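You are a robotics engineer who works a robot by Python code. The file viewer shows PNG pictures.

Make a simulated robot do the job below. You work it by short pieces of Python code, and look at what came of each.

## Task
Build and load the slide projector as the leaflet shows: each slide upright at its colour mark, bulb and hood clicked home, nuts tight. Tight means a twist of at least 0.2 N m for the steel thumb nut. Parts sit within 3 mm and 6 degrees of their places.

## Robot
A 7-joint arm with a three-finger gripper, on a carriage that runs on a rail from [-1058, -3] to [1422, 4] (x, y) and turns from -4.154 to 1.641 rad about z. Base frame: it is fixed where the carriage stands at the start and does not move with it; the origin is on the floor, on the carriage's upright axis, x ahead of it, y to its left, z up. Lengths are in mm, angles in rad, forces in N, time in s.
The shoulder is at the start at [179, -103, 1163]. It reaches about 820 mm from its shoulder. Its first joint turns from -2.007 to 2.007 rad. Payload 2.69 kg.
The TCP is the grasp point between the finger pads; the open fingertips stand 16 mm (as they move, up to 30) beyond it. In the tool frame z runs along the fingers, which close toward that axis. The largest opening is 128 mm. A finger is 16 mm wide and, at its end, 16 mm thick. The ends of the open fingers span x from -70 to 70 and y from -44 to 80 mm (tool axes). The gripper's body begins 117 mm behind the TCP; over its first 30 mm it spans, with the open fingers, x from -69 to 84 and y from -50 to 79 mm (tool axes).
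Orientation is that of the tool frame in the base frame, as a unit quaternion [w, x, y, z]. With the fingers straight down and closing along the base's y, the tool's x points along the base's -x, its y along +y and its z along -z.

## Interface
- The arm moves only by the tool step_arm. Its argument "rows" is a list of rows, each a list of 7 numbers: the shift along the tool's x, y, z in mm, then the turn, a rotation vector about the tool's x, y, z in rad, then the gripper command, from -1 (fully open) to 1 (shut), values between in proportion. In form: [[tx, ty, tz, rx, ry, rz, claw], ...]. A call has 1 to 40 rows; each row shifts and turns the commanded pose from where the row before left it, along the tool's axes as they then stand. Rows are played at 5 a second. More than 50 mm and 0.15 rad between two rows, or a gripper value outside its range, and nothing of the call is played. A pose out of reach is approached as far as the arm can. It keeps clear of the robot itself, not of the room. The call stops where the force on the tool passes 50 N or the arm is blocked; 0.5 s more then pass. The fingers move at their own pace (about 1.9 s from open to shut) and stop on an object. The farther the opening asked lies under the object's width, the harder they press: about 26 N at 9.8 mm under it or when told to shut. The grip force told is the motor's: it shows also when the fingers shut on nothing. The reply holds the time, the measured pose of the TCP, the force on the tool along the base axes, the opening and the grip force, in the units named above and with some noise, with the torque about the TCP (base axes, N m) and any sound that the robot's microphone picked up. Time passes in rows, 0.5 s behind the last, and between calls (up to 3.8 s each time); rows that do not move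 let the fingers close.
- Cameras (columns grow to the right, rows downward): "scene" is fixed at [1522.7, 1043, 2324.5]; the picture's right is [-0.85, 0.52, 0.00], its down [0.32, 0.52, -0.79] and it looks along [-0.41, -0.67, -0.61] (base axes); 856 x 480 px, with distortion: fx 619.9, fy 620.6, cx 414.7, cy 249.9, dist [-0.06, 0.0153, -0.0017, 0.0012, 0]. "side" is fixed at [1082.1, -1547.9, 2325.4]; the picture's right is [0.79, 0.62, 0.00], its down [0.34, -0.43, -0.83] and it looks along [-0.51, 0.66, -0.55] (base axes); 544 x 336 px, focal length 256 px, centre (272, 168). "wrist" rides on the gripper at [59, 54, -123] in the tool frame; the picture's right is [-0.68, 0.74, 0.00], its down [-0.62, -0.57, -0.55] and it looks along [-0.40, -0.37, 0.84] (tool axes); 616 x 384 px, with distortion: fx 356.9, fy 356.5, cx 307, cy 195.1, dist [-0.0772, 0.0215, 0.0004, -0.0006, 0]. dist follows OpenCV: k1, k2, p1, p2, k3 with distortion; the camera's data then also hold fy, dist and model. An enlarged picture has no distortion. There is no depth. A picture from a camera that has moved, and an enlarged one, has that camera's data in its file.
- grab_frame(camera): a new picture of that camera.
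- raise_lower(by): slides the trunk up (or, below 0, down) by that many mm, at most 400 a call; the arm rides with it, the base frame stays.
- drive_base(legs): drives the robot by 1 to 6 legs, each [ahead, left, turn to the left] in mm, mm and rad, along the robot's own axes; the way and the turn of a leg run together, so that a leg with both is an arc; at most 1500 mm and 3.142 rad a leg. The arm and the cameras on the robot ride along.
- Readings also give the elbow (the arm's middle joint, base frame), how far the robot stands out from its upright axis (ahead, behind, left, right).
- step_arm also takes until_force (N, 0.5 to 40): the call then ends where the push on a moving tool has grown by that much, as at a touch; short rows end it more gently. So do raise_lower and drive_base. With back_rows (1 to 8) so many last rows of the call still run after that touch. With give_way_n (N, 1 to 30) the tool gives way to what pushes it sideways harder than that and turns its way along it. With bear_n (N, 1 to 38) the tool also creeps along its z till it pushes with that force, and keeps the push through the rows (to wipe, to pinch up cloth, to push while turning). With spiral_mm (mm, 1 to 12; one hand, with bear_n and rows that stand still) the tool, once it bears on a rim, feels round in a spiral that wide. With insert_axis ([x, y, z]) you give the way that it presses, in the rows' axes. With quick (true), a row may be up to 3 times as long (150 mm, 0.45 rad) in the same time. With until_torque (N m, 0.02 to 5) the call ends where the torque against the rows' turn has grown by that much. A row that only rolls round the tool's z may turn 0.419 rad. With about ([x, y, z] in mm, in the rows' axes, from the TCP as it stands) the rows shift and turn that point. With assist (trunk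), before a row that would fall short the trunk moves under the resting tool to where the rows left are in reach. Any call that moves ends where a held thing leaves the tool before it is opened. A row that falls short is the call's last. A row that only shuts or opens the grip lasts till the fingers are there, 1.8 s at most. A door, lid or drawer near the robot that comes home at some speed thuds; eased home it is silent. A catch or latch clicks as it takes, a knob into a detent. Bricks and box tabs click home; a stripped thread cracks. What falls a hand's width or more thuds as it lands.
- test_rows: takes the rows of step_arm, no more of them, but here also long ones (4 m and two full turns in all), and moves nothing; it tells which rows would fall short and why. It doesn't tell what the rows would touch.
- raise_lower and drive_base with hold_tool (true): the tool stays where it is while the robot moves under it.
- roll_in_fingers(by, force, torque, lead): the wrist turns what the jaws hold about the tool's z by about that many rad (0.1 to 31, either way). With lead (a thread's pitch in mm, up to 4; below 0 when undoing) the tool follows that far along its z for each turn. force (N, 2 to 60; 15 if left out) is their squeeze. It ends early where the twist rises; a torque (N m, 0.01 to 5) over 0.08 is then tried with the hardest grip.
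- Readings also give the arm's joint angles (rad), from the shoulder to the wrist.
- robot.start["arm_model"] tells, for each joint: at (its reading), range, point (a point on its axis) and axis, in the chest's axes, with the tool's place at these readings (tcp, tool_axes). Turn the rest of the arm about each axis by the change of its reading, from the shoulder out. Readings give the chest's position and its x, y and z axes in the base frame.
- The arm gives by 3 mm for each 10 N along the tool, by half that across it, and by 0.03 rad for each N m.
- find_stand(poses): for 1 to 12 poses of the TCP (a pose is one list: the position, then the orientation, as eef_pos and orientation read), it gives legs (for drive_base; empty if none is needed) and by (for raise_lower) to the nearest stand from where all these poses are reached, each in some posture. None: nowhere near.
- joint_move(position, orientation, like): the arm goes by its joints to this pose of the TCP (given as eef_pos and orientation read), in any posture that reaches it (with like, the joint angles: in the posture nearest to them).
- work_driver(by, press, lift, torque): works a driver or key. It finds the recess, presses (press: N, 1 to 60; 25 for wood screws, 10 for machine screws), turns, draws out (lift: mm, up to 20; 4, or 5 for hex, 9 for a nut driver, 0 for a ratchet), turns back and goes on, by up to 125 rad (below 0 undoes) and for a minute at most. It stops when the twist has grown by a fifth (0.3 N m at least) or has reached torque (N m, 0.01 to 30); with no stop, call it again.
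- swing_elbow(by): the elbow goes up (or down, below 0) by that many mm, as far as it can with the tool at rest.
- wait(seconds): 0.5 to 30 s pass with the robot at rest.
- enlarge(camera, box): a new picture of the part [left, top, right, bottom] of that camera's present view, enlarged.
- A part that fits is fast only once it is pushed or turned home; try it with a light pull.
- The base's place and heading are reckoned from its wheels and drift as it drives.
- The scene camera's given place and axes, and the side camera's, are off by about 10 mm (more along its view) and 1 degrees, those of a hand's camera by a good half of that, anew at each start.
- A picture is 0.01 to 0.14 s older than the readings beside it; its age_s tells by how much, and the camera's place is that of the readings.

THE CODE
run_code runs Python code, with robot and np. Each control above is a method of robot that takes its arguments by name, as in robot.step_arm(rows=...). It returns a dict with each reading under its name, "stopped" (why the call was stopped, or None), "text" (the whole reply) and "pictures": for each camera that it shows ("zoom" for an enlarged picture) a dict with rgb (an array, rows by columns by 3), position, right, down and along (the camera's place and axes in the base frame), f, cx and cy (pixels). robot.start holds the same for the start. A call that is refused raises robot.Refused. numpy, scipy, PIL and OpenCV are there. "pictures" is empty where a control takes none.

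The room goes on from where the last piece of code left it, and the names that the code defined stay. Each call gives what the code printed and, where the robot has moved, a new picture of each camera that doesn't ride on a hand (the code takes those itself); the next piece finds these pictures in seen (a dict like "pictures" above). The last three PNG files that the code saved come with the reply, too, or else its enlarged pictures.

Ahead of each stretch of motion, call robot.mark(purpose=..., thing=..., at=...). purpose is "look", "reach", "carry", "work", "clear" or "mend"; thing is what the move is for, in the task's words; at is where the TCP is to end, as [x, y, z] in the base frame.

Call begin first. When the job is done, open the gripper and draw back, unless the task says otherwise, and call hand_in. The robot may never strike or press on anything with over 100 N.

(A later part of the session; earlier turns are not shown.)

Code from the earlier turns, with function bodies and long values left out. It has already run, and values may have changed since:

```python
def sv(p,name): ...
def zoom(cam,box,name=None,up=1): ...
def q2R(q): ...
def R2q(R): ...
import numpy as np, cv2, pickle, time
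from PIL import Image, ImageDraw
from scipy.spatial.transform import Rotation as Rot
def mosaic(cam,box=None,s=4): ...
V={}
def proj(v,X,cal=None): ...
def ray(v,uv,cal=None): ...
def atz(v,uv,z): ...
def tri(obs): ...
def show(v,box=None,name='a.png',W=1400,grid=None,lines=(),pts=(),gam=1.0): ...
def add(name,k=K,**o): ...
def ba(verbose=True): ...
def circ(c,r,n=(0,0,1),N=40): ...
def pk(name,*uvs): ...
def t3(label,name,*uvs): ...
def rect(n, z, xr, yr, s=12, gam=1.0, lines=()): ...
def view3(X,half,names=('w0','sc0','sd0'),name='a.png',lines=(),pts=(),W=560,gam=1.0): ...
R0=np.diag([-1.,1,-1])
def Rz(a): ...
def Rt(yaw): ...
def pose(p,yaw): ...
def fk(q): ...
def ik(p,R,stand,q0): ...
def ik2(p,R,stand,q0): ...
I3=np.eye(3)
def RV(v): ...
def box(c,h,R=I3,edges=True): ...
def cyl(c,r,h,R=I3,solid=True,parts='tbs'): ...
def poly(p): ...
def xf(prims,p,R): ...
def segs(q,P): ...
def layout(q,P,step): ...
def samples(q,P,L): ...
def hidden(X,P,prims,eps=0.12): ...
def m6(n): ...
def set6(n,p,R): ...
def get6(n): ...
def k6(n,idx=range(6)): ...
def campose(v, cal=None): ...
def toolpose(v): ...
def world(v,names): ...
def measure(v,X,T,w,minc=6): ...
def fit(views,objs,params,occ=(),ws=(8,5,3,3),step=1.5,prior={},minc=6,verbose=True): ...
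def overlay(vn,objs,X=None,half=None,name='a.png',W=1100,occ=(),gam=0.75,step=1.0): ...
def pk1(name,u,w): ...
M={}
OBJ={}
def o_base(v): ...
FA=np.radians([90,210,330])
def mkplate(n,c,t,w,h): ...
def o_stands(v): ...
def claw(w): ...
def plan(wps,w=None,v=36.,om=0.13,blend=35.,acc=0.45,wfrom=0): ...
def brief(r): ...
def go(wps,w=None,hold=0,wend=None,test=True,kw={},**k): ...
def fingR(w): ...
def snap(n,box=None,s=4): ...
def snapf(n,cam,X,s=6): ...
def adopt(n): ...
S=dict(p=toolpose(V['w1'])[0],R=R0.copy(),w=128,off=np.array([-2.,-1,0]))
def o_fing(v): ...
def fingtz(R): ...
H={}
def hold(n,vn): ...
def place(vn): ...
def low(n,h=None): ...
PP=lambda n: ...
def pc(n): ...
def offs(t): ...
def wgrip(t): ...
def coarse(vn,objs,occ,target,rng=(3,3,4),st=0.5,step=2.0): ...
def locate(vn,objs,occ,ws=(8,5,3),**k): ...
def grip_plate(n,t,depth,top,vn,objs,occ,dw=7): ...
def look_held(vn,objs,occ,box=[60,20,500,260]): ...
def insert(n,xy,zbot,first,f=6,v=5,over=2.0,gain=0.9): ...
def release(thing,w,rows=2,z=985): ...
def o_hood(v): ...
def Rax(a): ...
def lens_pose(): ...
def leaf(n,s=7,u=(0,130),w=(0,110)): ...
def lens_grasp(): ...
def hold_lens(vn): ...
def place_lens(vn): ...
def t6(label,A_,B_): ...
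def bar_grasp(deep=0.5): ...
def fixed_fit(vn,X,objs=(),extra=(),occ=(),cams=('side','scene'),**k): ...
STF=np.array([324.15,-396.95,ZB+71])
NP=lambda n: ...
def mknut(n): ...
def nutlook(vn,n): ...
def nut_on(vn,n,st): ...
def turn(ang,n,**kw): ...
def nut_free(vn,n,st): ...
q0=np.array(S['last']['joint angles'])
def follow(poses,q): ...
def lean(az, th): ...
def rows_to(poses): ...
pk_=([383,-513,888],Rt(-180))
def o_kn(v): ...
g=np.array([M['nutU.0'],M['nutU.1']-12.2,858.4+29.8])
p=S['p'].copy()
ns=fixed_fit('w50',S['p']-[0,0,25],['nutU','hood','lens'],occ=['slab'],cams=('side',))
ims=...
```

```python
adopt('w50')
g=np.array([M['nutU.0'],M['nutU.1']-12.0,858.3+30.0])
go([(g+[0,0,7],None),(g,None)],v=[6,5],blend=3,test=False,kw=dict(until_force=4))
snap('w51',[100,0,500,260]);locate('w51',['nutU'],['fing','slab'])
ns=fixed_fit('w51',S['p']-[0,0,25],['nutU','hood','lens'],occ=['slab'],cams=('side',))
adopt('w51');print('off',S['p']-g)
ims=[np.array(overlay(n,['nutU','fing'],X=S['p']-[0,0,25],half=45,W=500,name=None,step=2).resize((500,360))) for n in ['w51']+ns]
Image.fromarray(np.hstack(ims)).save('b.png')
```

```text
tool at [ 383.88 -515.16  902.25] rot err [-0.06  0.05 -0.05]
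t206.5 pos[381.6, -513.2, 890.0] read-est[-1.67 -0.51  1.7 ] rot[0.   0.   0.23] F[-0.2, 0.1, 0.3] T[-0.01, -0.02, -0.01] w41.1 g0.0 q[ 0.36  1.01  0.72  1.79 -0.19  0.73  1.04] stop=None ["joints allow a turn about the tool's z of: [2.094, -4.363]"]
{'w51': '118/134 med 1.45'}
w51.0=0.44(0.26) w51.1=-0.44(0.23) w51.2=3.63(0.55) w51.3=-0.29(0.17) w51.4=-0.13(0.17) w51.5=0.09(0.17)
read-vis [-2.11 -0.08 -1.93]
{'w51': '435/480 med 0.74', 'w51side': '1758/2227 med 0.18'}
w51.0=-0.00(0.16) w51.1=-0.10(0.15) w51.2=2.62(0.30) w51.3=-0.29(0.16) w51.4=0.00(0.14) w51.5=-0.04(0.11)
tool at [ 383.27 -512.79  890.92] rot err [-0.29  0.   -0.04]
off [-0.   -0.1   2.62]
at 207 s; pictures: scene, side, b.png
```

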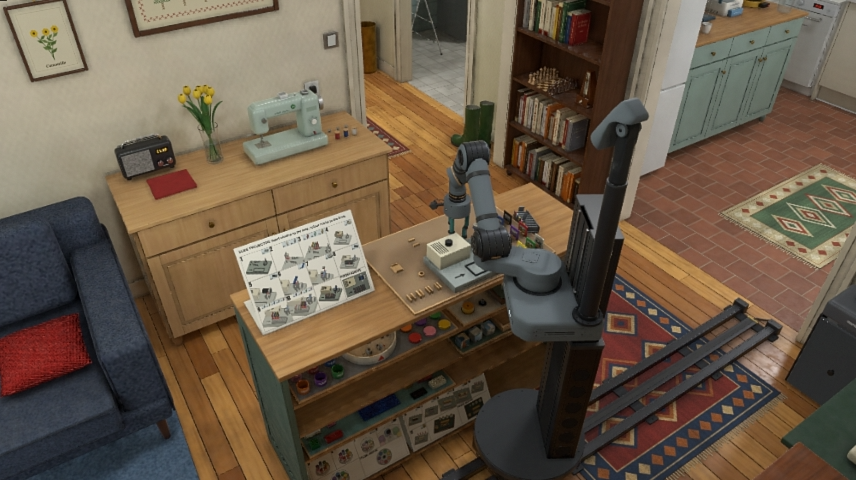

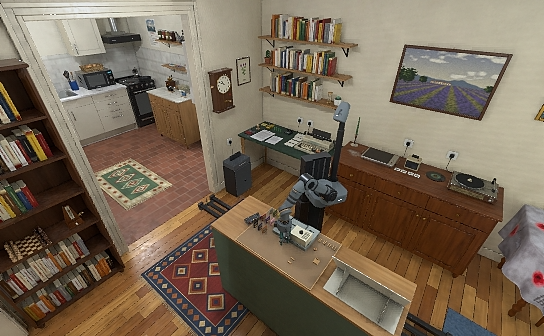

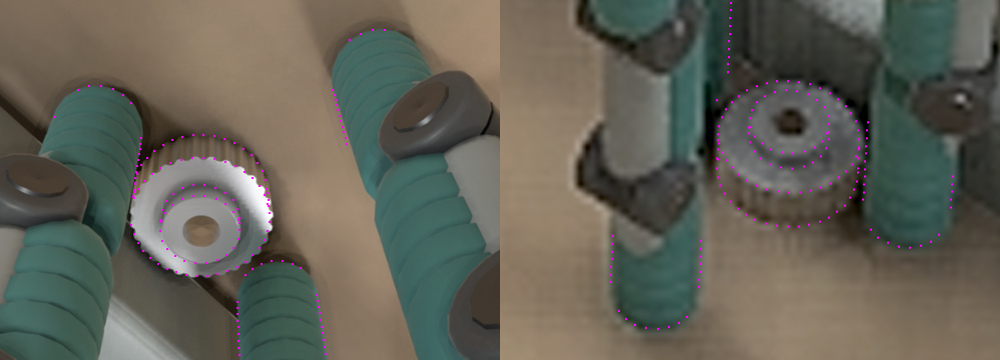

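```python
go([(g+[0,0,0.1],None)],v=3,hold=4,wend=24,test=False)
OBJ['nutV']=lambda v: xf([cyl([0,0,0],M['nutr'],9,parts='tsb'),cyl([0,0,9],M['colr'],4,parts='tsb'),cyl([0,0,9],3.3,4,solid=False,parts='t')],*get6('nutV'))
set6('nutV',m6('nutU')[:3],I3)
def nutlook(vn,n,box=[180,90,400,240]):
    snap(vn,box)
    if H: place(vn)
    fit([vn],[n],k6(n,range(5)),occ=['fing'],ws=(14,10,6,4,3),step=0.5,prior={n+'.0':1,n+'.1':1,n+'.2':1,n+'.3':.2,n+'.4':.2},verbose='short')
    hold(n,vn);print('axis in hand',np.degrees(H['R'][:2,2]))
nutlook('w52','nutV')
go([(S['p']+[0,-4,7],None)],v=6,test=False);nutlook('w53','nutV')
ims=[np.array(overlay(n,['nutV'],X=V[n]['T'][0]+[0,12,-24],half=28,W=500,name=None,step=1,occ=['fing']).resize((500,360))) for n in ['w52','w53']]
Image.fromarray(np.hstack(ims)).save('b.png')
```

```text
t212.8 pos[381.4, -513.5, 888.2] read-est[-1.87 -0.81 -0.2 ] rot[0.   0.   0.23] F[-0.6, 0.0, 0.2] T[0.03, 0.0, 0.01] w30.5 g14.8 q[ 0.36  1.01  0.72  1.79 -0.19  0.73  1.04] stop=None ['mean force: [-0.04, -0.15, 0.01]', "joints allow a turn about the tool's z of: [2.094, -4.363]"]
{'w52': '283/333 med 0.88'}
held at [ -0.2  -12.33  32.24]
axis in hand [-1.95  0.88]
t215.1 pos[382.4, -516.0, 894.8] read-est[-0.87  0.69 -0.6 ] rot[-0.    0.11  0.23] F[0.4, -0.7, -0.5] T[0.0, 0.01, 0.0] w30.5 g15.5 q[ 0.36  1.    0.72  1.78 -0.2   0.75  1.04] stop=None ["joints allow a turn about the tool's z of: [2.094, -4.363]"]
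{'w53': '316/342 med 1.08'}
held at [ -0.95 -11.77  32.47]
axis in hand [ 0.95 -1.77]
at 216 s; pictures: scene, side, b.png
```

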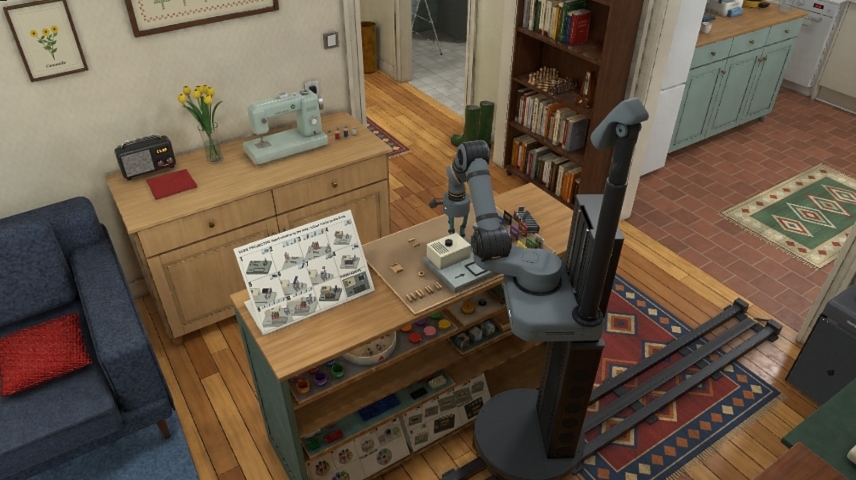

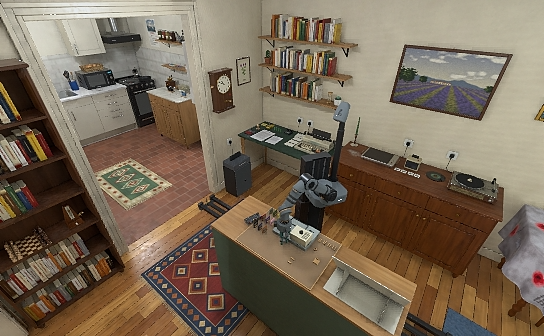

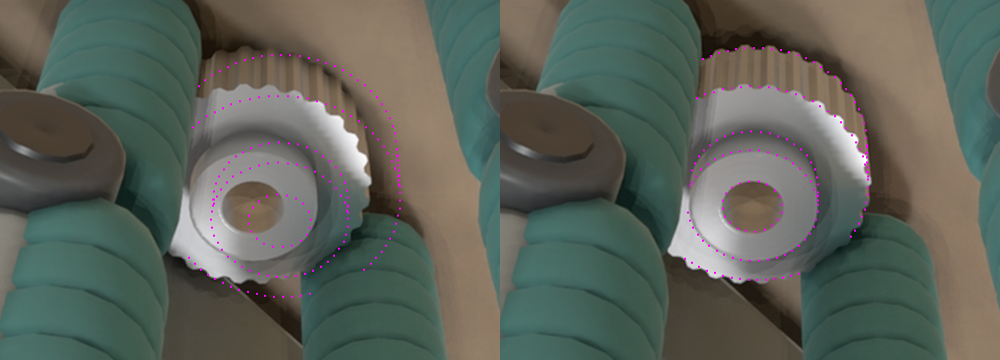

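```python
ct=np.array([-0.5,-12,27.5])
def at_nut(c,R): return (np.array(c,float)-R@ct,R)
wp=[at_nut([410,-560,886],Rt(-165)),at_nut([520,-580,890],lean(145,22)),at_nut([600,-585,892],lean(180,68)),at_nut([610,-585,881],lean(180,76))]
rows,p,R=plan(wp,v=20,om=0.11,acc=0.3,blend=[30,40,8]);print(len(rows))
robot.mark(purpose='mend',thing='thumb nut',at=list(wp[-1][0]))
go(wp,v=20,om=0.11,acc=0.3,blend=[30,40,8])
snap('w54',[100,0,500,260]);place('w54')
for c in('side','scene'): snapf('w54'+c,c,[540,-585,890]);V['w54'+c]['link']='w54'
ims=[np.array(overlay(n,['nutV','fing'],X=[540,-585,890],half=130,W=800,name=None,step=2).resize((800,576))) for n in ['w54side','w54scene']]
Image.fromarray(np.hstack(ims)).save('b.png')
overlay('w54',['nutV','fing'],X=get6('nutV')[0],half=40,W=600)
```

```text
24
t221.8 pos[583.8, -583.8, 898.6] read-est[-2.42  0.7  -0.7 ] rot[0.11 0.07 0.39] F[0.3, 0.4, -1.4] T[0.0, 0.08, 0.02] w30.5 g15.0 q[ 0.74  0.62  1.41  1.25  0.58  1.83 -1.69] stop=None ["joints allow a turn about the tool's z of: [4.712, -1.396]"]
at 226 s; pictures: scene, side, b.png, a.png
```

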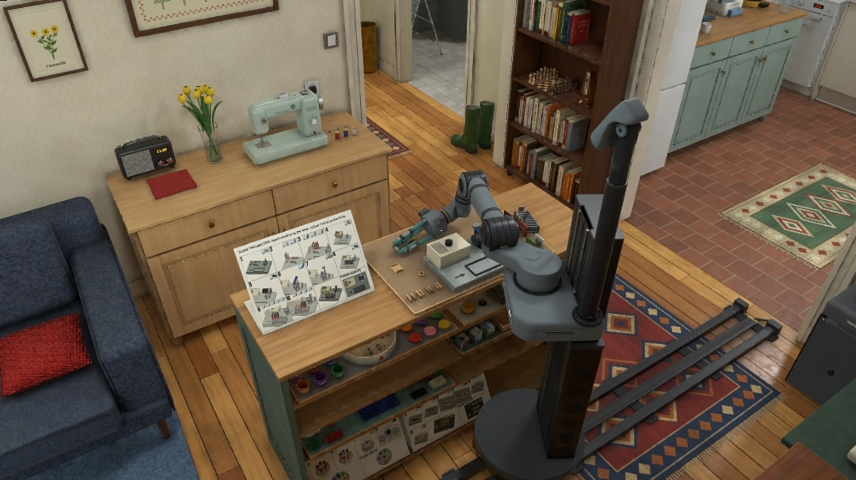

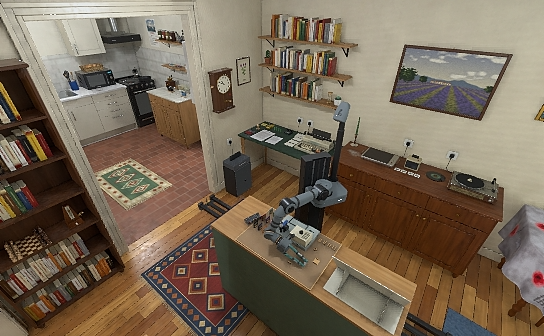

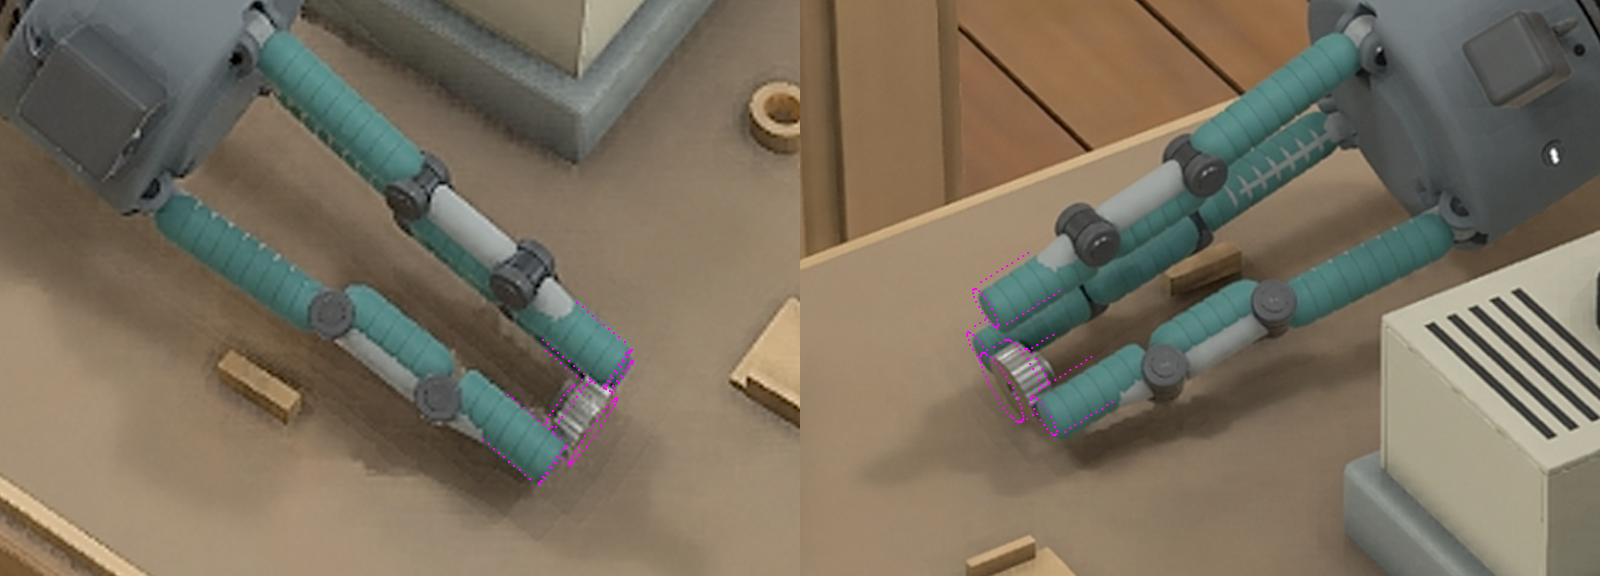

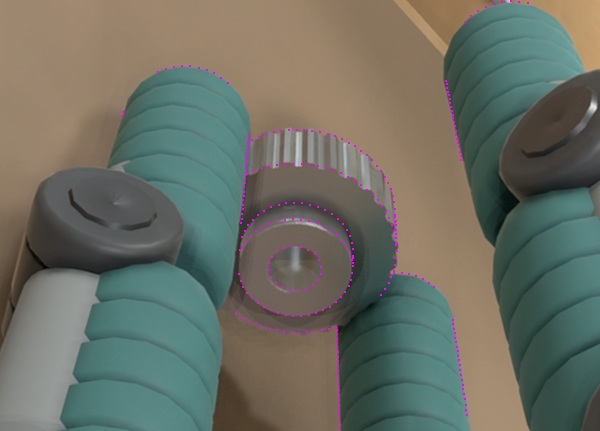

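```python
M.update(bodyr=52.,bodyz=117.)
def o_body(v):
    if v['cam']=='wrist': return []
    return xf([cyl([0,0,-M['bodyz']-45],M['bodyr'],45,parts='ts')],*toolpose(V[v['link']]))
OBJ['body']=o_body
for i,x in enumerate([-1.4,1.5,-1.5]): M[f'w54.{i}']=x
place('w54')
fit(['w54side','w54scene'],['fing'],k6('w54'),occ=['nutV'],ws=(10,6,4,3),step=0.8,prior={'w54.3':.003,'w54.4':.003,'w54.5':.003});place('w54')
fit(['w54','w54side','w54scene'],['nutV'],k6('nutV',range(5)),occ=['fing'],ws=(8,5,3),step=0.6,prior={'nutV.3':.05,'nutV.4':.05})
fit(['w54side','w54scene','w41side','w41scene'],['body'],['bodyr','bodyz'],occ=['fing','hood'],ws=(12,8,5),step=2)
p,R=toolpose(V['w54']);print('body low edge z',(p+R@[0,-M['bodyr'],-M['bodyz']]));q,Q=get6('nutV');print('nut',q,'axis',Q[:,2],np.degrees(np.arccos(Q[2,2])),'lowest',q[2]-12.75*np.hypot(*Q[:2,2]))
ims=[np.array(overlay(n,['nutV','fing','body'],X=[520,-585,905],half=130,W=700,name=None,step=3).resize((700,504))) for n in ['w54side','w54scene']]
Image.fromarray(np.hstack(ims)).save('b.png')
```

```text
{'w54side': '276/280 med 0.31', 'w54scene': '241/278 med 0.30'}
w54.0=-0.92(0.16) w54.1=1.17(0.19) w54.2=-1.52(0.19) w54.3=-0.02(0.16) w54.4=-0.03(0.16) w54.5=0.03(0.16)
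{'w54': '207/281 med 1.01', 'w54side': '187/230 med 0.39', 'w54scene': '200/232 med 0.19'}
nutV.0=612.57(0.11) nutV.1=-583.18(0.10) nutV.2=879.37(0.08) nutV.3=-59.50(0.71) nutV.4=-60.00(0.56)
{'w54side': '106/200 med 0.76', 'w54scene': '71/186 med 1.17', 'w41side': '79/122 med 0.53', 'w41scene': '37/113 med 1.15'}
bodyr=50.31(0.22) bodyz=118.21(0.34)
body low edge z [ 458.44 -583.39  877.5 ]
nut [ 612.57 -583.18  879.37] axis [-0.98  0.    0.22] 77.33119581238131 lowest 866.9263033776277
at 226 s; pictures: b.png
```

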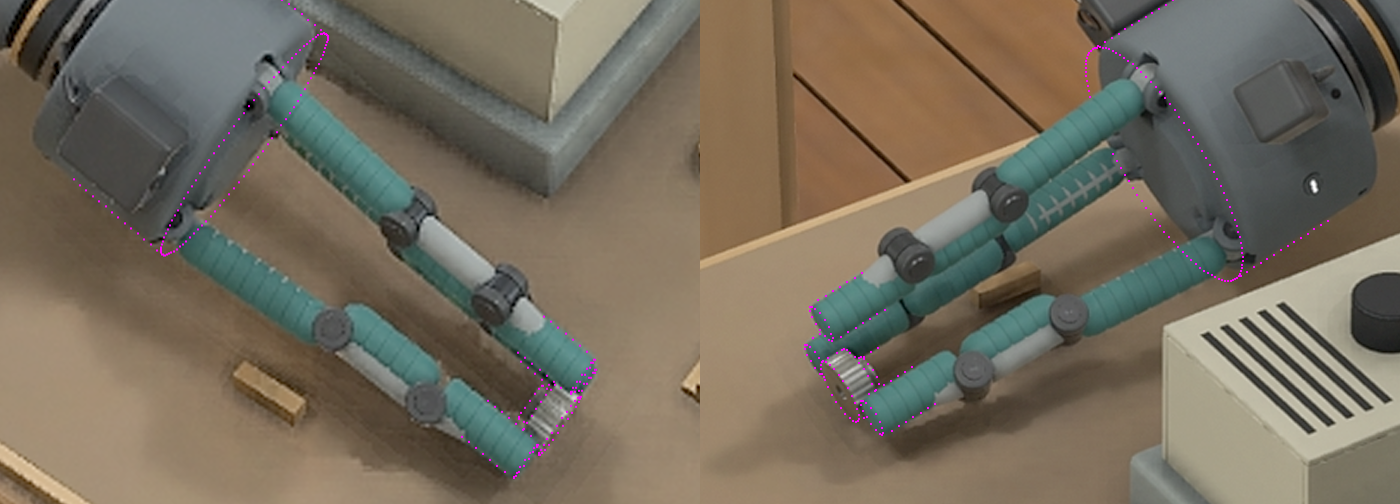

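```python
adopt('w54');c=S['p']+S['R']@ct
go([at_nut(c+[0,0,-5],lean(180,77.5)),at_nut(c+[0,0,-12],lean(180,77.5))],v=[4,2],blend=1,test=False,kw=dict(until_force=2.5))
S['R']=lean(180,77.5) if Rot.from_matrix(q2R(S['last']['orientation'])@lean(180,77.5).T).magnitude()<0.012 else q2R(S['last']['orientation'])
snap('w55',[100,0,500,260])
for c_ in('side','scene'): snapf('w55'+c_,c_,[560,-585,890]);V['w55'+c_]['link']='w55'
place('w55');fit(['w55side','w55scene'],['fing'],k6('w55'),occ=['nutV'],ws=(10,6,4,3),step=0.8,prior={'w55.3':.003,'w55.4':.003,'w55.5':.003});place('w55')
fit(['w55','w55side','w55scene'],['nutV'],k6('nutV',range(5)),occ=['fing'],ws=(8,5,3),step=0.6,prior={'nutV.3':.05,'nutV.4':.05})
q,Q=get6('nutV');print('nut',q,'axis',Q[:,2],np.degrees(np.arccos(Q[2,2])),'lowest',q[2]-12.75*np.hypot(*Q[:2,2]))
ims=[np.array(overlay(n,['nutV','fing'],X=q,half=40,W=450,name=None,step=2).resize((450,324))) for n in ['w55','w55side','w55scene']]
Image.fromarray(np.hstack(ims)).save('b.png')
```

```text
tool at [ 585.3  -583.33  897.78] rot err [-0.02 -0.03  0.03]
t230.3 pos[582.9, -584.3, 888.5] read-est[-1.  -1.5  0. ] rot[0. 0. 0.] F[-0.7, -0.5, 0.2] T[0.0, -0.03, -0.01] w30.5 g14.8 q[ 0.76  0.6   1.46  1.2   0.59  1.85 -1.71] stop=stopped in row 7: the force on the tool changed by as much as was asked; the commanded pose now lies on the row's line, as far along as the tool got ["joints allow a turn about the tool's z of: [4.712, -1.396]", "stopped in row 7: the force on the tool changed by as much as was asked; the commanded pose now lies on the row's line, as far along as the tool got"]
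{'w55side': '261/280 med 0.36', 'w55scene': '241/280 med 0.25'}
w55.0=1.35(0.17) w55.1=-1.34(0.18) w55.2=-0.76(0.19) w55.3=-0.00(0.16) w55.4=-0.05(0.16) w55.5=-0.01(0.16)
{'w55': '211/282 med 1.05', 'w55side': '185/232 med 0.21', 'w55scene': '218/231 med 0.19'}
nutV.0=612.94(0.10) nutV.1=-584.02(0.10) nutV.2=869.95(0.08) nutV.3=-60.13(0.73) nutV.4=-60.81(0.52)
nut [ 612.94 -584.02  869.95] axis [-0.98  0.01  0.2 ] 78.35039182357754 lowest 857.4580798380625
at 234 s; pictures: scene, side, b.png
```

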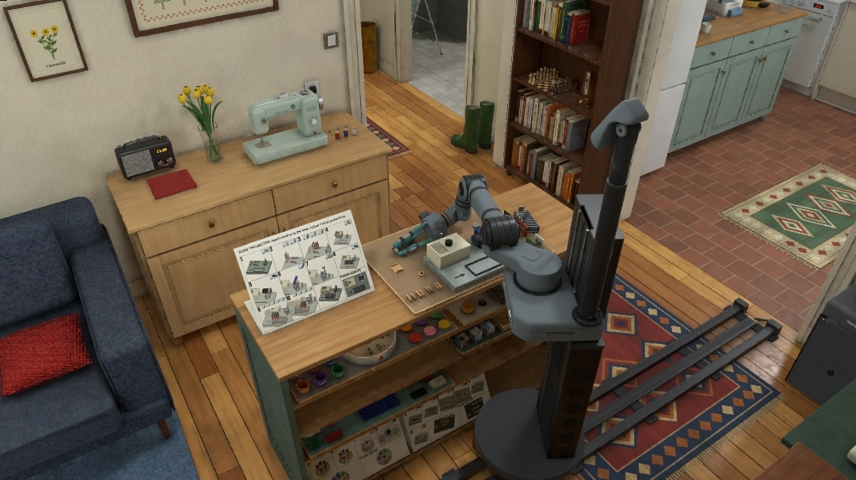

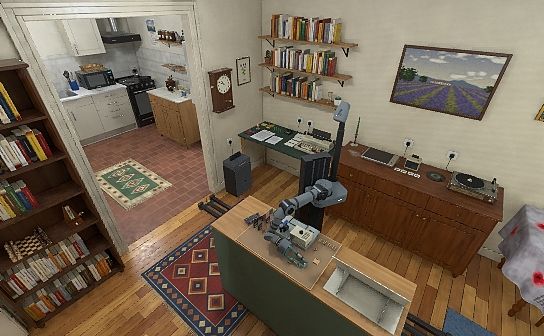

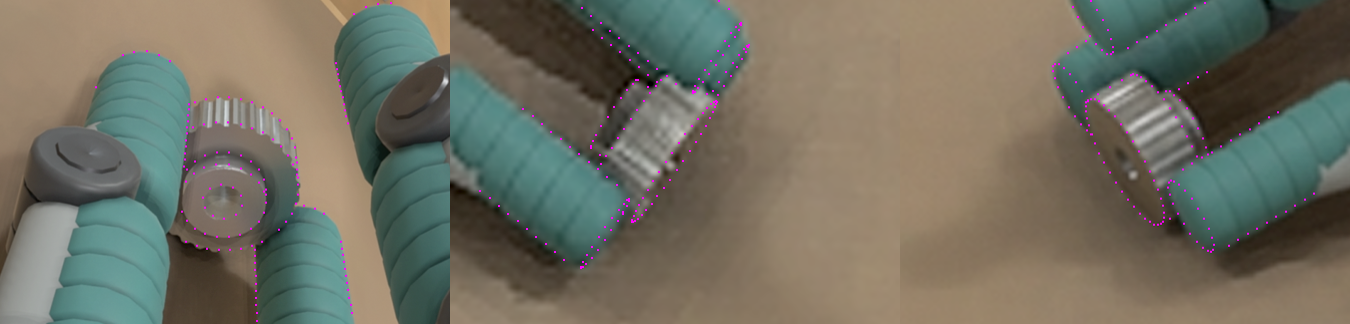

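```python
adopt('w55');H.clear()
go([],hold=3,wend=42)
snap('w56',[100,0,500,260])
for c_ in('side','scene'): snapf('w56'+c_,c_,[590,-585,880]);V['w56'+c_]['link']='w56'
ims=[np.array(overlay(n,['fing'],X=q,half=40,W=500,name=None,step=2).resize((500,360))) for n in ['w56','w56side','w56scene']]
Image.fromarray(np.hstack(ims)).save('b.png')
```

```text
tool at [ 585.25 -584.14  887.74] rot err [-0.   -0.05 -0.01]
t237.2 pos[582.9, -584.4, 888.5] read-est[-2.35 -0.26  0.76] rot[-0.04  0.07  0.18] F[-0.6, -0.2, 0.0] T[-0.02, -0.01, 0.01] w42.4 g0.1 q[ 0.76  0.6   1.46  1.2   0.59  1.85 -1.71] stop=None ['mean force: [0.07, -0.17, -0.07]', "joints allow a turn about the tool's z of: [4.712, -1.396]"]
at 237 s; pictures: scene, side, b.png
```

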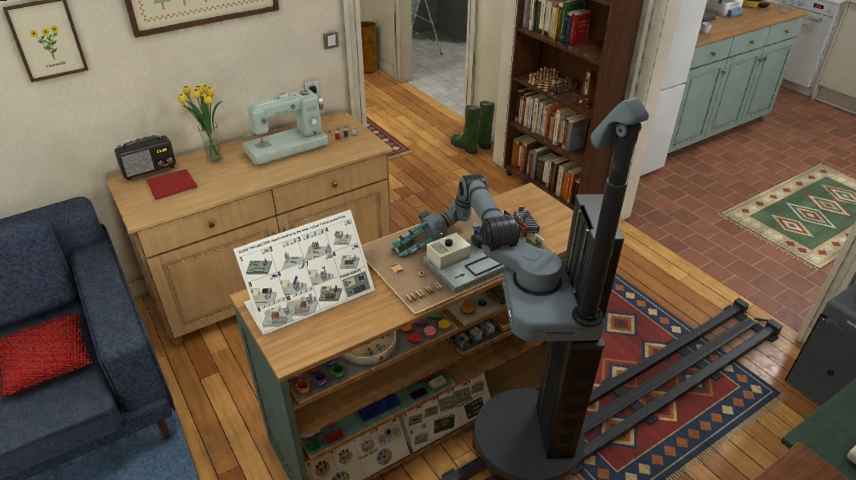

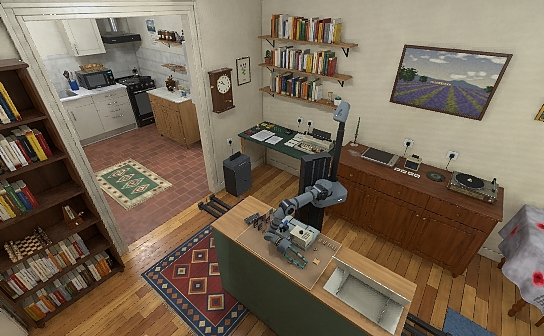

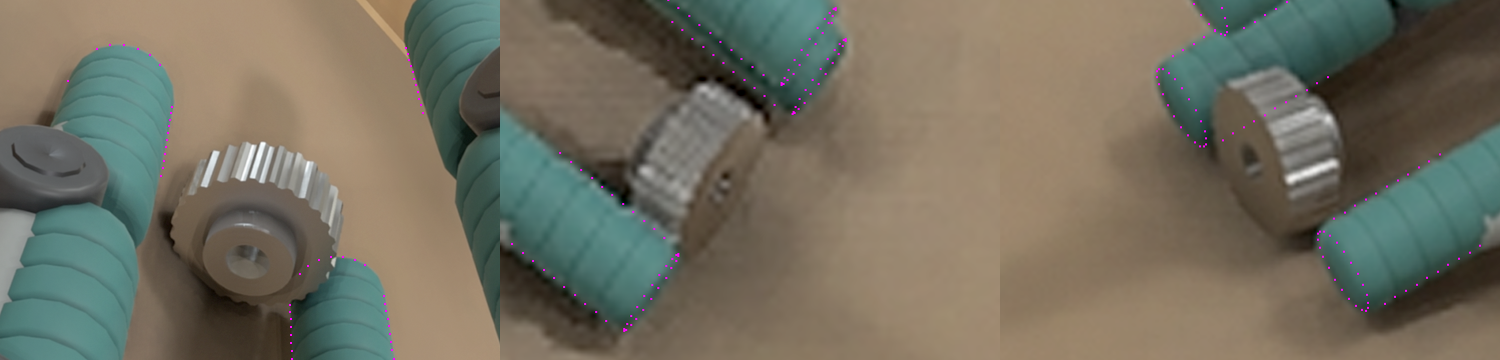

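```python
def fit_nut_pose(vs,n,cands):
    best=None
    for p,R in cands:
        set6(n,np.array(p,float),R);d,sc=coarse(vs[0],[n],['fing'],n,rng=(4,4,0),st=0.5,step=1.0)
        if best is None or sc>best[0]: best=(sc,m6(n).copy())
    set6(n,best[1][:3],RV(best[1][3:]))
    fit(vs,[n],k6(n,range(5)),occ=['fing'],ws=(8,5,3),step=0.6,prior={n+'.3':.1,n+'.4':.1})
    q,Q=get6(n);print('nut',q,'axis',Q[:,2],np.degrees(np.arccos(Q[2,2])))
fit_nut_pose(['w56','w56side','w56scene'],'nutV',[([608,-584,870.05+max(0,a-90)*0.15],Rz(z)@RV([0,-np.radians(a),0])) for a in(90,97,105) for z in(-8,0,8)])
ims=[np.array(overlay(n,['nutV'],X=get6('nutV')[0],half=30,W=450,name=None,step=1.5,occ=['fing']).resize((450,324))) for n in ['w56','w56side','w56scene']]
Image.fromarray(np.hstack(ims)).save('b.png')
```

```text
{'w56': '313/382 med 1.22', 'w56side': '228/245 med 0.23', 'w56scene': '226/264 med 0.36'}
nutV.0=610.20(0.09) nutV.1=-588.14(0.09) nutV.2=869.80(0.08) nutV.3=-1.87(0.61) nutV.4=-90.79(0.37)
nut [ 610.2  -588.14  869.8 ] axis [-1.    0.02 -0.01] 90.80658809804339
at 237 s; pictures: b.png
```

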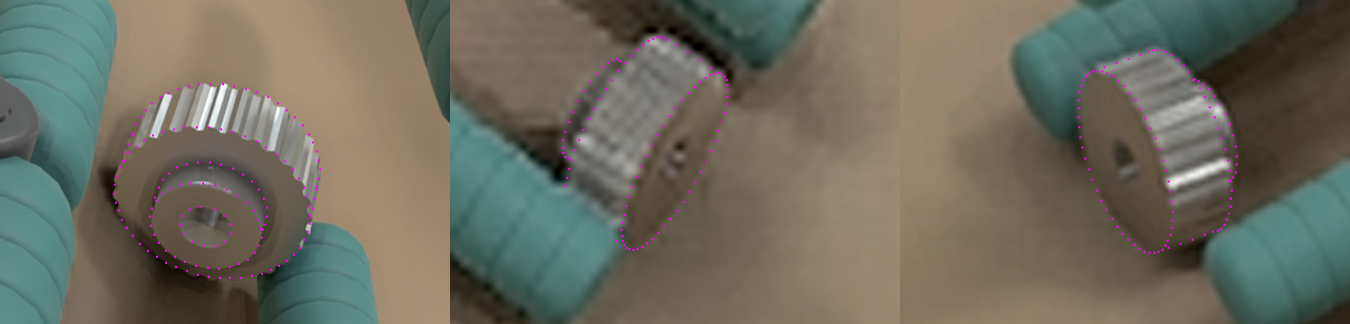

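```python
c=np.array([605.7,-587.3,870.0])
def rel(yz,th): 
    R=lean(180,th);return (c-R@np.array([0,yz[0],yz[1]]),R)
print(S['R'].T@(c-S['p']))
wp=[rel((-15,29),62),rel((-11,34),38),rel((0,36.5),14),rel((11,36),0),rel((31,36),0)]
rows,p,R=plan(wp,v=[8,8,8,7,4],om=0.12,acc=0.3,blend=4)
pp,RR=S['p'],S['R']
for r_ in rows:
    pp=pp+RR@np.array(r_[:3]);RR=RR@RV(r_[3:6]);tip=pp+RR@[0,-14.5,30];print(round(tip[2]-8*np.hypot(*RR[:2,2]),1),end=' ')
robot.mark(purpose='mend',thing='thumb nut',at=list(p))
go(wp,v=[8,8,8,7,4],om=0.12,acc=0.3,blend=4,hold=2)
snap('w57',[100,0,500,280])
for c_ in('side','scene'): snapf('w57'+c_,c_,[590,-585,880]);V['w57'+c_]['link']='w57'
ims=[np.array(overlay(n,['fing'],X=[585,-587,868],half=50,W=500,name=None,step=2).resize((500,360))) for n in ['w57','w57side','w57scene']]
Image.fromarray(np.hstack(ims)).save('b.png')
```

```text
[ -3.16 -12.89  23.81]
859.6 860.3 861.6 862.8 863.3 864.3 865.6 866.5 867.6 869.2 871.1 873.4 875.4 876.0 876.0 876.0 876.0 876.0 876.0 t241.5 pos[573.2, -587.4, 906.1] read-est[-1.5 -0.1  0.1] rot[ 0.08  0.08 -0.  ] F[0.2, -0.1, 0.1] T[0.03, 0.01, -0.05] w42.4 g0.1 q[ 0.31  0.59  0.86  1.39 -0.28  1.04 -0.14] stop=None ['mean force: [0.1, -0.47, 0.12]', "joints allow a turn about the tool's z of: [3.316, -2.967]"]
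at 242 s; pictures: scene, side, b.png
```

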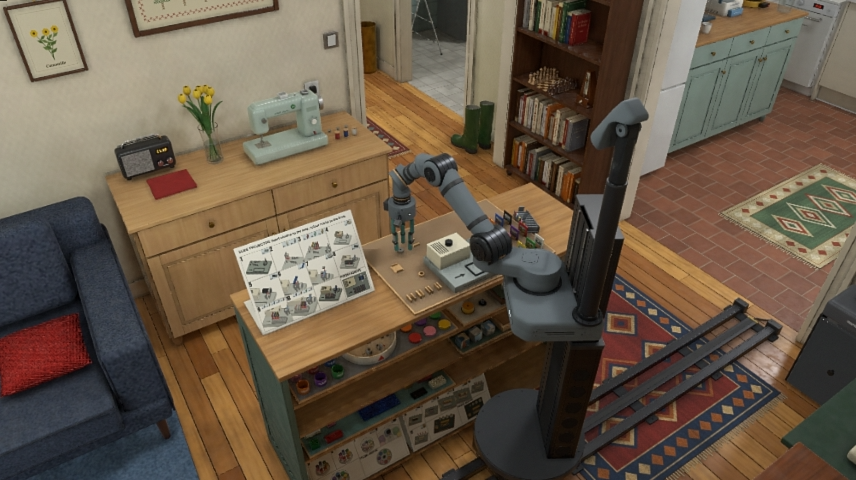

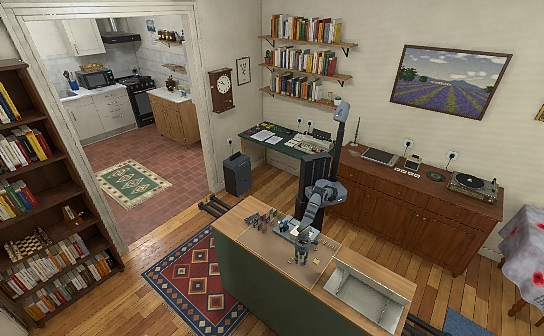

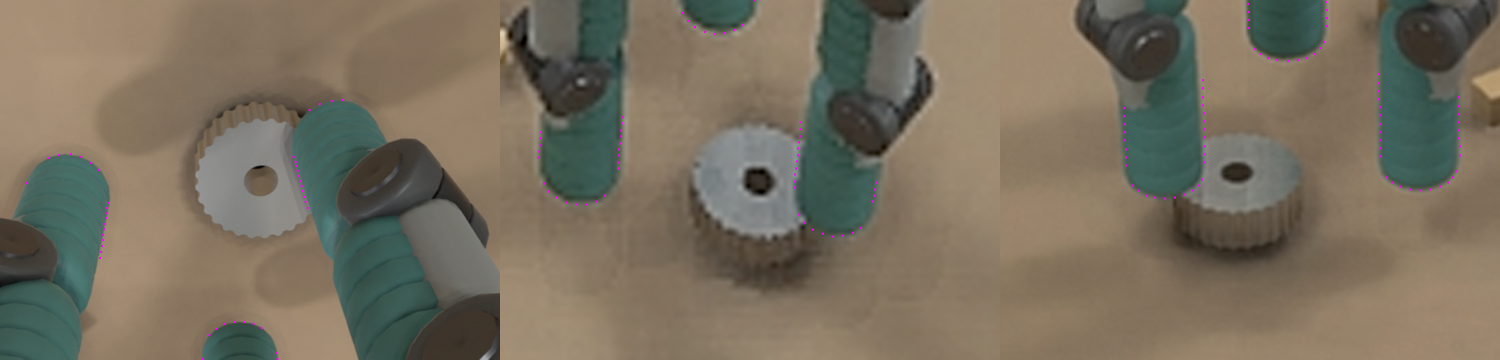

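```python
fit(['w57side','w57scene'],['fing'],k6('w57'),ws=(8,5,3),step=0.8,prior={'w57.3':.003,'w57.4':.003,'w57.5':.003})
fit_nut_pose(['w57','w57side','w57scene'],'nutA',[([x,-587.5,870.35],I3) for x in(584,590,596)])
adopt('w57');assert get6('nutA')[1][2,2]>0.995
g=np.array([M['nutA.0'],M['nutA.1'],859.6+29.6])
robot.mark(purpose='reach',thing='thumb nut',at=list(g))
go([(g+[0,0,15],None),(g,None)],v=8,blend=5,hold=4,wend=14,test=False)
set6('nutA',S['p']+[0,0,-18.8],I3)
nutlook('w58','nutA',[240,90,394,200])
ns=fixed_fit('w58',S['p']-[0,0,25],['nutA'],extra=k6('nutA',range(3)));hold('nutA','w58');adopt('w58')
ims=[np.array(overlay(n,['nutA','fing'],X=S['p']-[0,0,22],half=30,W=450,name=None,step=1.5).resize((450,324))) for n in ['w58']+ns]
Image.fromarray(np.hstack(ims)).save('b.png')
```

```text
{'w57side': '186/186 med 0.16', 'w57scene': '226/226 med 0.15'}
w57.0=0.51(0.14) w57.1=-0.02(0.20) w57.2=0.80(0.25) w57.3=-0.02(0.16) w57.4=0.01(0.16) w57.5=-0.03(0.14)
{'w57': '184/194 med 1.21', 'w57side': '185/214 med 0.20', 'w57scene': '211/223 med 0.33'}
nutA.0=587.31(0.08) nutA.1=-587.87(0.09) nutA.2=870.54(0.19) nutA.3=-0.82(0.60) nutA.4=0.76(0.74)
nut [ 587.31 -587.87  870.54] axis [0.01 0.01 1.  ] 1.1147846970875614
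tool at [ 575.21 -587.32  906.8 ] rot err [-0.02  0.01 -0.03]
t244.4 pos[585.7, -587.1, 890.9] read-est[-1.61  0.77  1.7 ] rot[ 0.08  0.08 -0.  ] F[0.1, -0.6, -0.9] T[-0.01, 0.0, 0.01] w24.5 g23.4 q[ 0.29  0.58  0.9   1.38 -0.27  1.   -0.11] stop=None ['mean force: [0.25, -0.08, 0.03]', "joints allow a turn about the tool's z of: [3.316, -3.142]"]
{'w58': '164/176 med 1.09'}
held at [-0.15 -0.17 18.85]
axis in hand [ 1.52 -0.09]
{'w58': '140/186 med 1.27', 'w58side': '270/273 med 0.32', 'w58scene': '296/310 med 0.31'}
w58.0=-0.12(0.15) w58.1=0.84(0.20) w58.2=0.41(0.32) w58.3=0.01(0.17) w58.4=-0.01(0.17) w58.5=-0.01(0.16) nutA.0=586.95(0.19) nutA.1=-587.24(0.21) nutA.2=870.58(0.26)
held at [-0.22 -0.25 19.03]
tool at [ 587.19 -587.03  889.61] rot err [ 0.01 -0.01 -0.01]
at 244 s; pictures: scene, side, b.png
```

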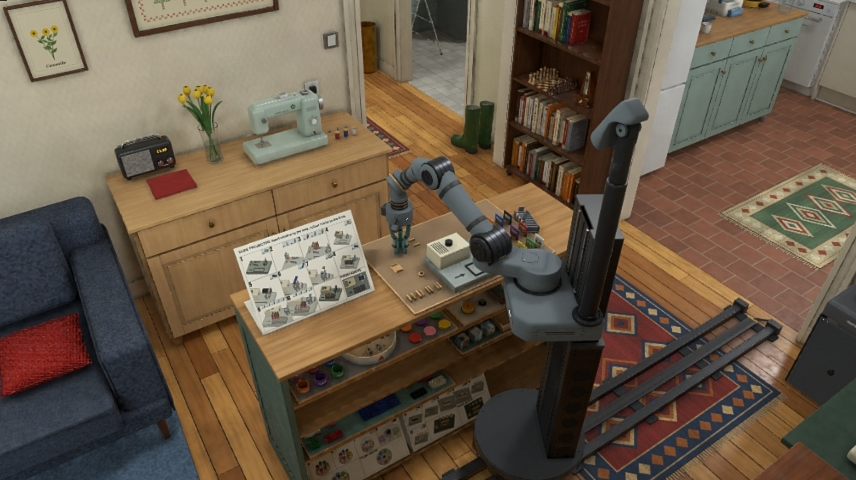

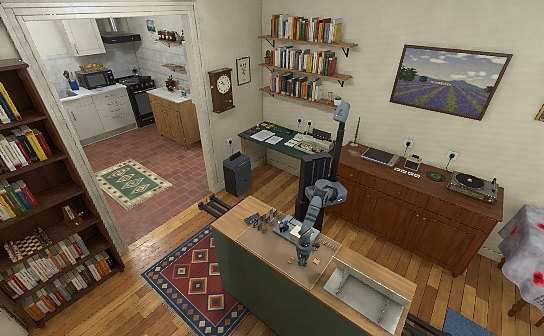

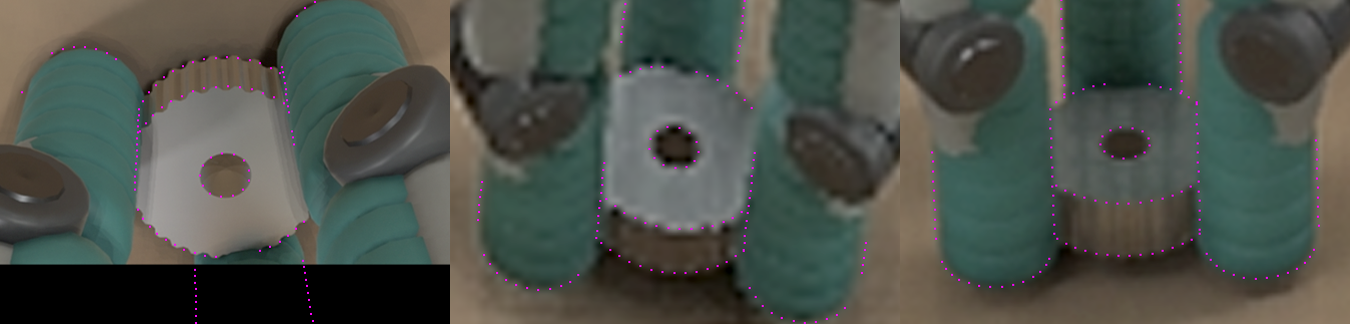

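```python
tgt=STF+[0,0,13]-S['R']@H['p']
robot.mark(purpose='carry',thing='thumb nut',at=list(tgt))
p=S['p'].copy()
go([([p[0]-45,p[1]+32,1010],None),([tgt[0],tgt[1],1010],None),(tgt+[0,0,4],None)],v=[22,24,8],blend=[70,10],acc=0.3)
snap('w59',[0,0,616,300])
locate('w59',['base','lens','hood','bar'],['fing','nutA','nutB'])
fit(['w59'],['nutA'],k6('nutA'),occ=['fing'],ws=(8,5,3),prior=NP('nutA'),step=0.6)
ns=fixed_fit('w59',STF,['nutA','bar','lens','base','hood'],extra=k6('nutA',range(3)),cams=('side',),occ=['nutB'])
ims=[np.array(overlay(n,['nutA','studs','bar'],X=STF+[0,0,8],half=36,W=550,name=None,step=1,occ=['fing']).resize((550,396))) for n in ['w59']+ns]
Image.fromarray(np.hstack(ims)).save('b.png')
```

```text
t249.1 pos[324.7, -398.9, 993.2] read-est[ 0.3  -2.17 -1.13] rot[ 0.08  0.08 -0.  ] F[-0.1, -0.4, -1.1] T[0.02, 0.02, 0.01] w24.5 g23.0 q[ 0.56  1.07  0.21  2.18 -0.23  0.88 -0.83] stop=None ["joints allow a turn about the tool's z of: [3.84, -2.269]"]
{'w59': '767/918 med 0.62'}
w59.0=1.30(0.09) w59.1=-0.80(0.11) w59.2=-1.40(0.09) w59.3=-0.26(0.07) w59.4=0.25(0.05) w59.5=-0.14(0.03)
read-vis [-1.   -1.37  0.27]
{'w59': '119/150 med 0.86'}
nutA.0=325.40(0.08) nutA.1=-397.86(0.09) nutA.2=973.92(0.18) nutA.3=-1.86(0.49) nutA.4=0.25(0.47) nutA.5=-0.13(0.01)
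{'w59': '1641/1975 med 0.69', 'w59side': '3897/4251 med 0.18'}
w59.0=1.43(0.06) w59.1=-0.80(0.08) w59.2=-1.31(0.06) w59.3=-0.25(0.05) w59.4=0.31(0.04) w59.5=-0.16(0.02) nutA.0=325.47(0.14) nutA.1=-397.90(0.16) nutA.2=973.91(0.33)
at 249 s; pictures: scene, side, b.png
```

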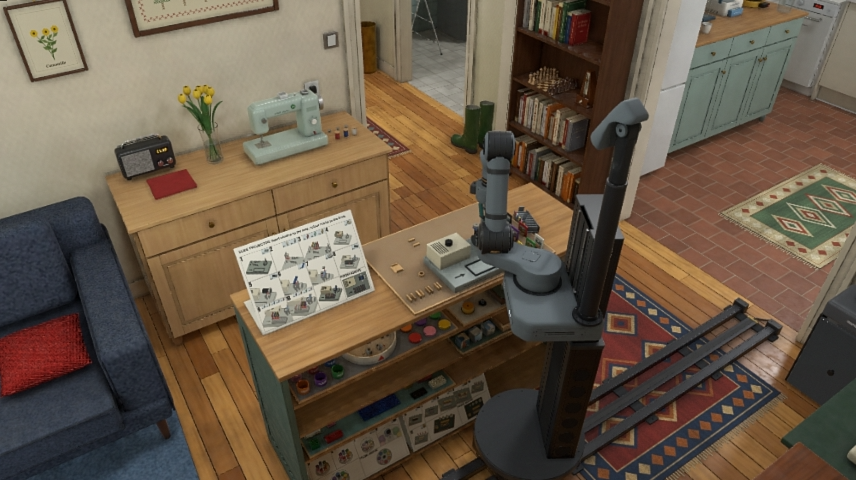

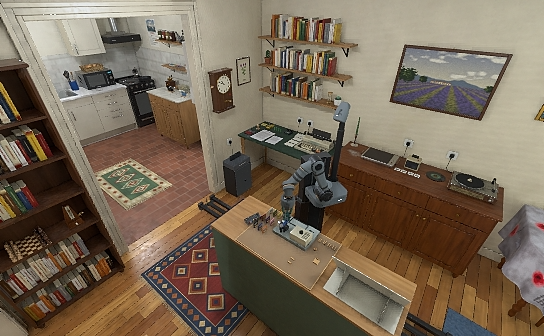

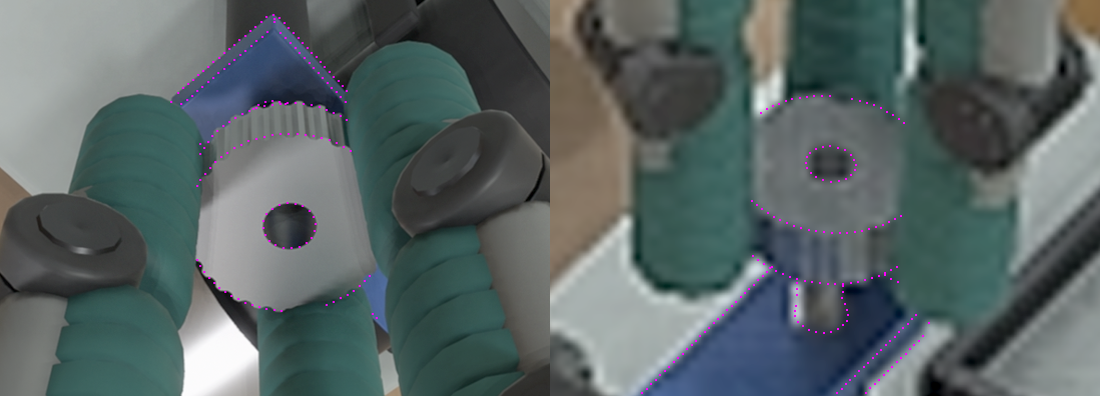

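```python
adopt('w59');hold('nutA','w59');p=S['p'].copy()
robot.mark(purpose='work',thing='thumb nut',at=[324.15,-396.95,978])
go([(p+[-1.25,0.95,-0.8],None),(p+[-1.25,0.95,-14.5],None)],v=[2,2.5],blend=0.5,test=False,kw=dict(until_force=4))
nut_on('w60','nutA',STF)
```

```text
tool at [ 325.83 -397.53  993.02] rot err [-0.25  0.31 -0.16]
held at [-0.28 -0.25 19.11]
t251.2 pos[323.0, -398.3, 981.1] read-est[-1.  -1.5  0. ] rot[ 0.  0. -0.] F[0.9, -2.1, -0.9] T[-0.03, -0.08, 0.04] w24.5 g23.6 q[ 0.56  1.08  0.24  2.2  -0.21  0.82 -0.83] stop=stopped in row 8: the force on the tool changed by as much as was asked; the commanded pose now lies on the row's line, as far along as the tool got ["joints allow a turn about the tool's z of: [3.84, -2.443]", "stopped in row 8: the force on the tool changed by as much as was asked; the commanded pose now lies on the row's line, as far along as the tool got"]
{'w60': '486/572 med 0.43'}
read-vis [-0.89 -1.72  0.49]
{'w60': '122/150 med 0.81'}
nutA.0=323.78(0.08) nutA.1=-396.93(0.09) nutA.2=961.51(0.18) nutA.3=-1.94(0.47) nutA.4=-0.15(0.47) nutA.5=-0.00(0.01)
{'w60': '456/602 med 0.40', 'w60side': '1195/1349 med 0.40'}
w60.0=-0.18(0.09) w60.1=0.18(0.09) w60.2=-0.35(0.17) w60.3=-0.19(0.11) w60.4=-0.17(0.09) w60.5=0.07(0.08) nutA.0=323.61(0.15) nutA.1=-397.06(0.15) nutA.2=961.36(0.32)
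tool at [ 323.82 -396.62  980.75] rot err [-0.19 -0.17  0.07]
at 251 s; pictures: scene, side, b.png
```

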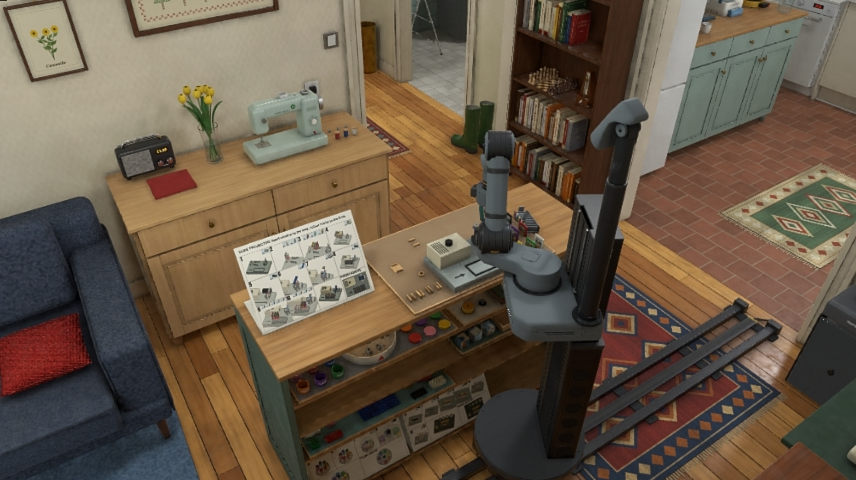

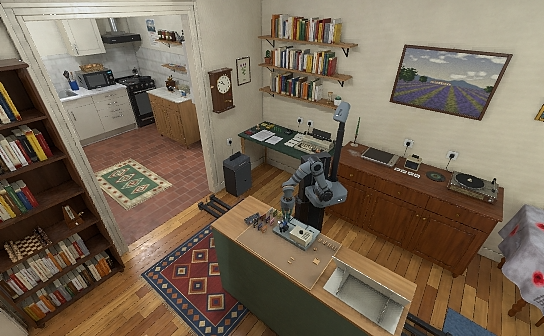

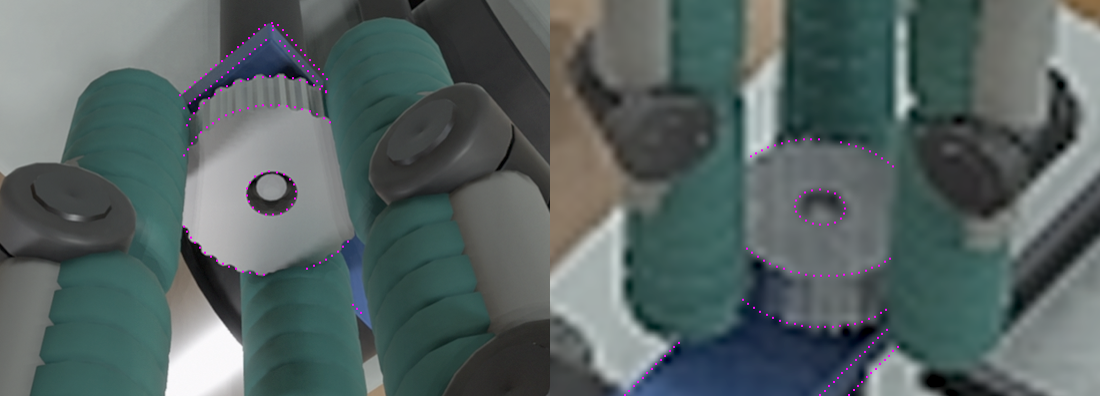

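```python
turn(1.6,5,bear_n=4)
r=robot.roll_in_fingers(by=21,force=15,torque=0.3,lead=1.0);print(r['text'])
S['R']=q2R(r['orientation']);S['p']=np.array(r['eef_pos'])-S['off'];S['w']=r['grip_width'];brief(r);H.clear()
print('yaw',np.degrees(Rot.from_matrix(S['R']@R0.T).as_rotvec()))
nut_free('w61','nutA',STF)
```

```text
t252.6 pos[323.0, -398.0, 980.9] read-est[-1.  -1.5  0. ] rot[-0.46  0.01  0.64] F[4.3, -5.1, 4.0] T[0.02, -0.05, 0.0] w24.5 g23.1 q[ 0.41  1.26  0.29  2.12 -0.21  0.85  0.71] stop=None ["joints allow a turn about the tool's z of: [2.269, -4.014]"]
time: 324.6
eef_pos: [323.1, -397.4, 978.6]
orientation: [-0.002, 0.895, 0.445, -0.002]
force: [-0.2, 0.1, -0.5]
mean force: [0.29, -0.11, -0.01]
ft_torque: [0.0, 0.01, 0.0]
grip_width: 37.1
grip_force: 0.0
joint angles: [0.476, 1.175, 0.272, 2.161, -0.223, 0.824, -0.188]
elbow: [432.0, -255.2, 1413.1]
trunk travel left (down, up): [-762.0, 228.0]
robot x, y, heading: [357.2, 0.2, -0.546]
stands out: [1149.0, 1454.0, 766.0, 951.0]
chest position: [361.2, 1.9, 1144.4]
chest axes: [[0.8554, -0.518, 0.0], [0.518, 0.8554, 0.0], [0.0, 0.0, 1.0]]
fingers rolled: 17.68
strokes: 9
stopped: the twist at the wrist rose to the torque asked for
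t324.6 pos[323.1, -397.4, 978.6] read-est[-1.  -1.5  0. ] rot[0. 0. 0.] F[-0.2, 0.1, -0.5] T[0.0, 0.01, 0.0] w37.1 g0.0 q[ 0.48  1.18  0.27  2.16 -0.22  0.82 -0.19] stop=the twist at the wrist rose to the torque asked for ['mean force: [0.29, -0.11, -0.01]', 'fingers rolled: 17.68', 'strokes: 9', 'stopped: the twist at the wrist rose to the torque asked for']
yaw [  -0.28    0.28 -127.13]
{'w61': '714/878 med 0.63'}
read-vis [-0.9  -0.36  0.96]
{'w61': '554/684 med 0.53', 'w61side': '1013/1154 med 0.45'}
(array([ 0.,  0., -1.]), np.float64(8.753849658052745))
{'w61': '243/257 med 1.37', 'w61side': '133/134 med 0.19'}
nutA.0=324.24(0.10) nutA.1=-397.05(0.04) nutA.2=958.63(0.19)
tool at [ 324.6  -397.26  977.88] rot err [0.31 0.09 0.14]
at 325 s; pictures: scene, side, b.png
```

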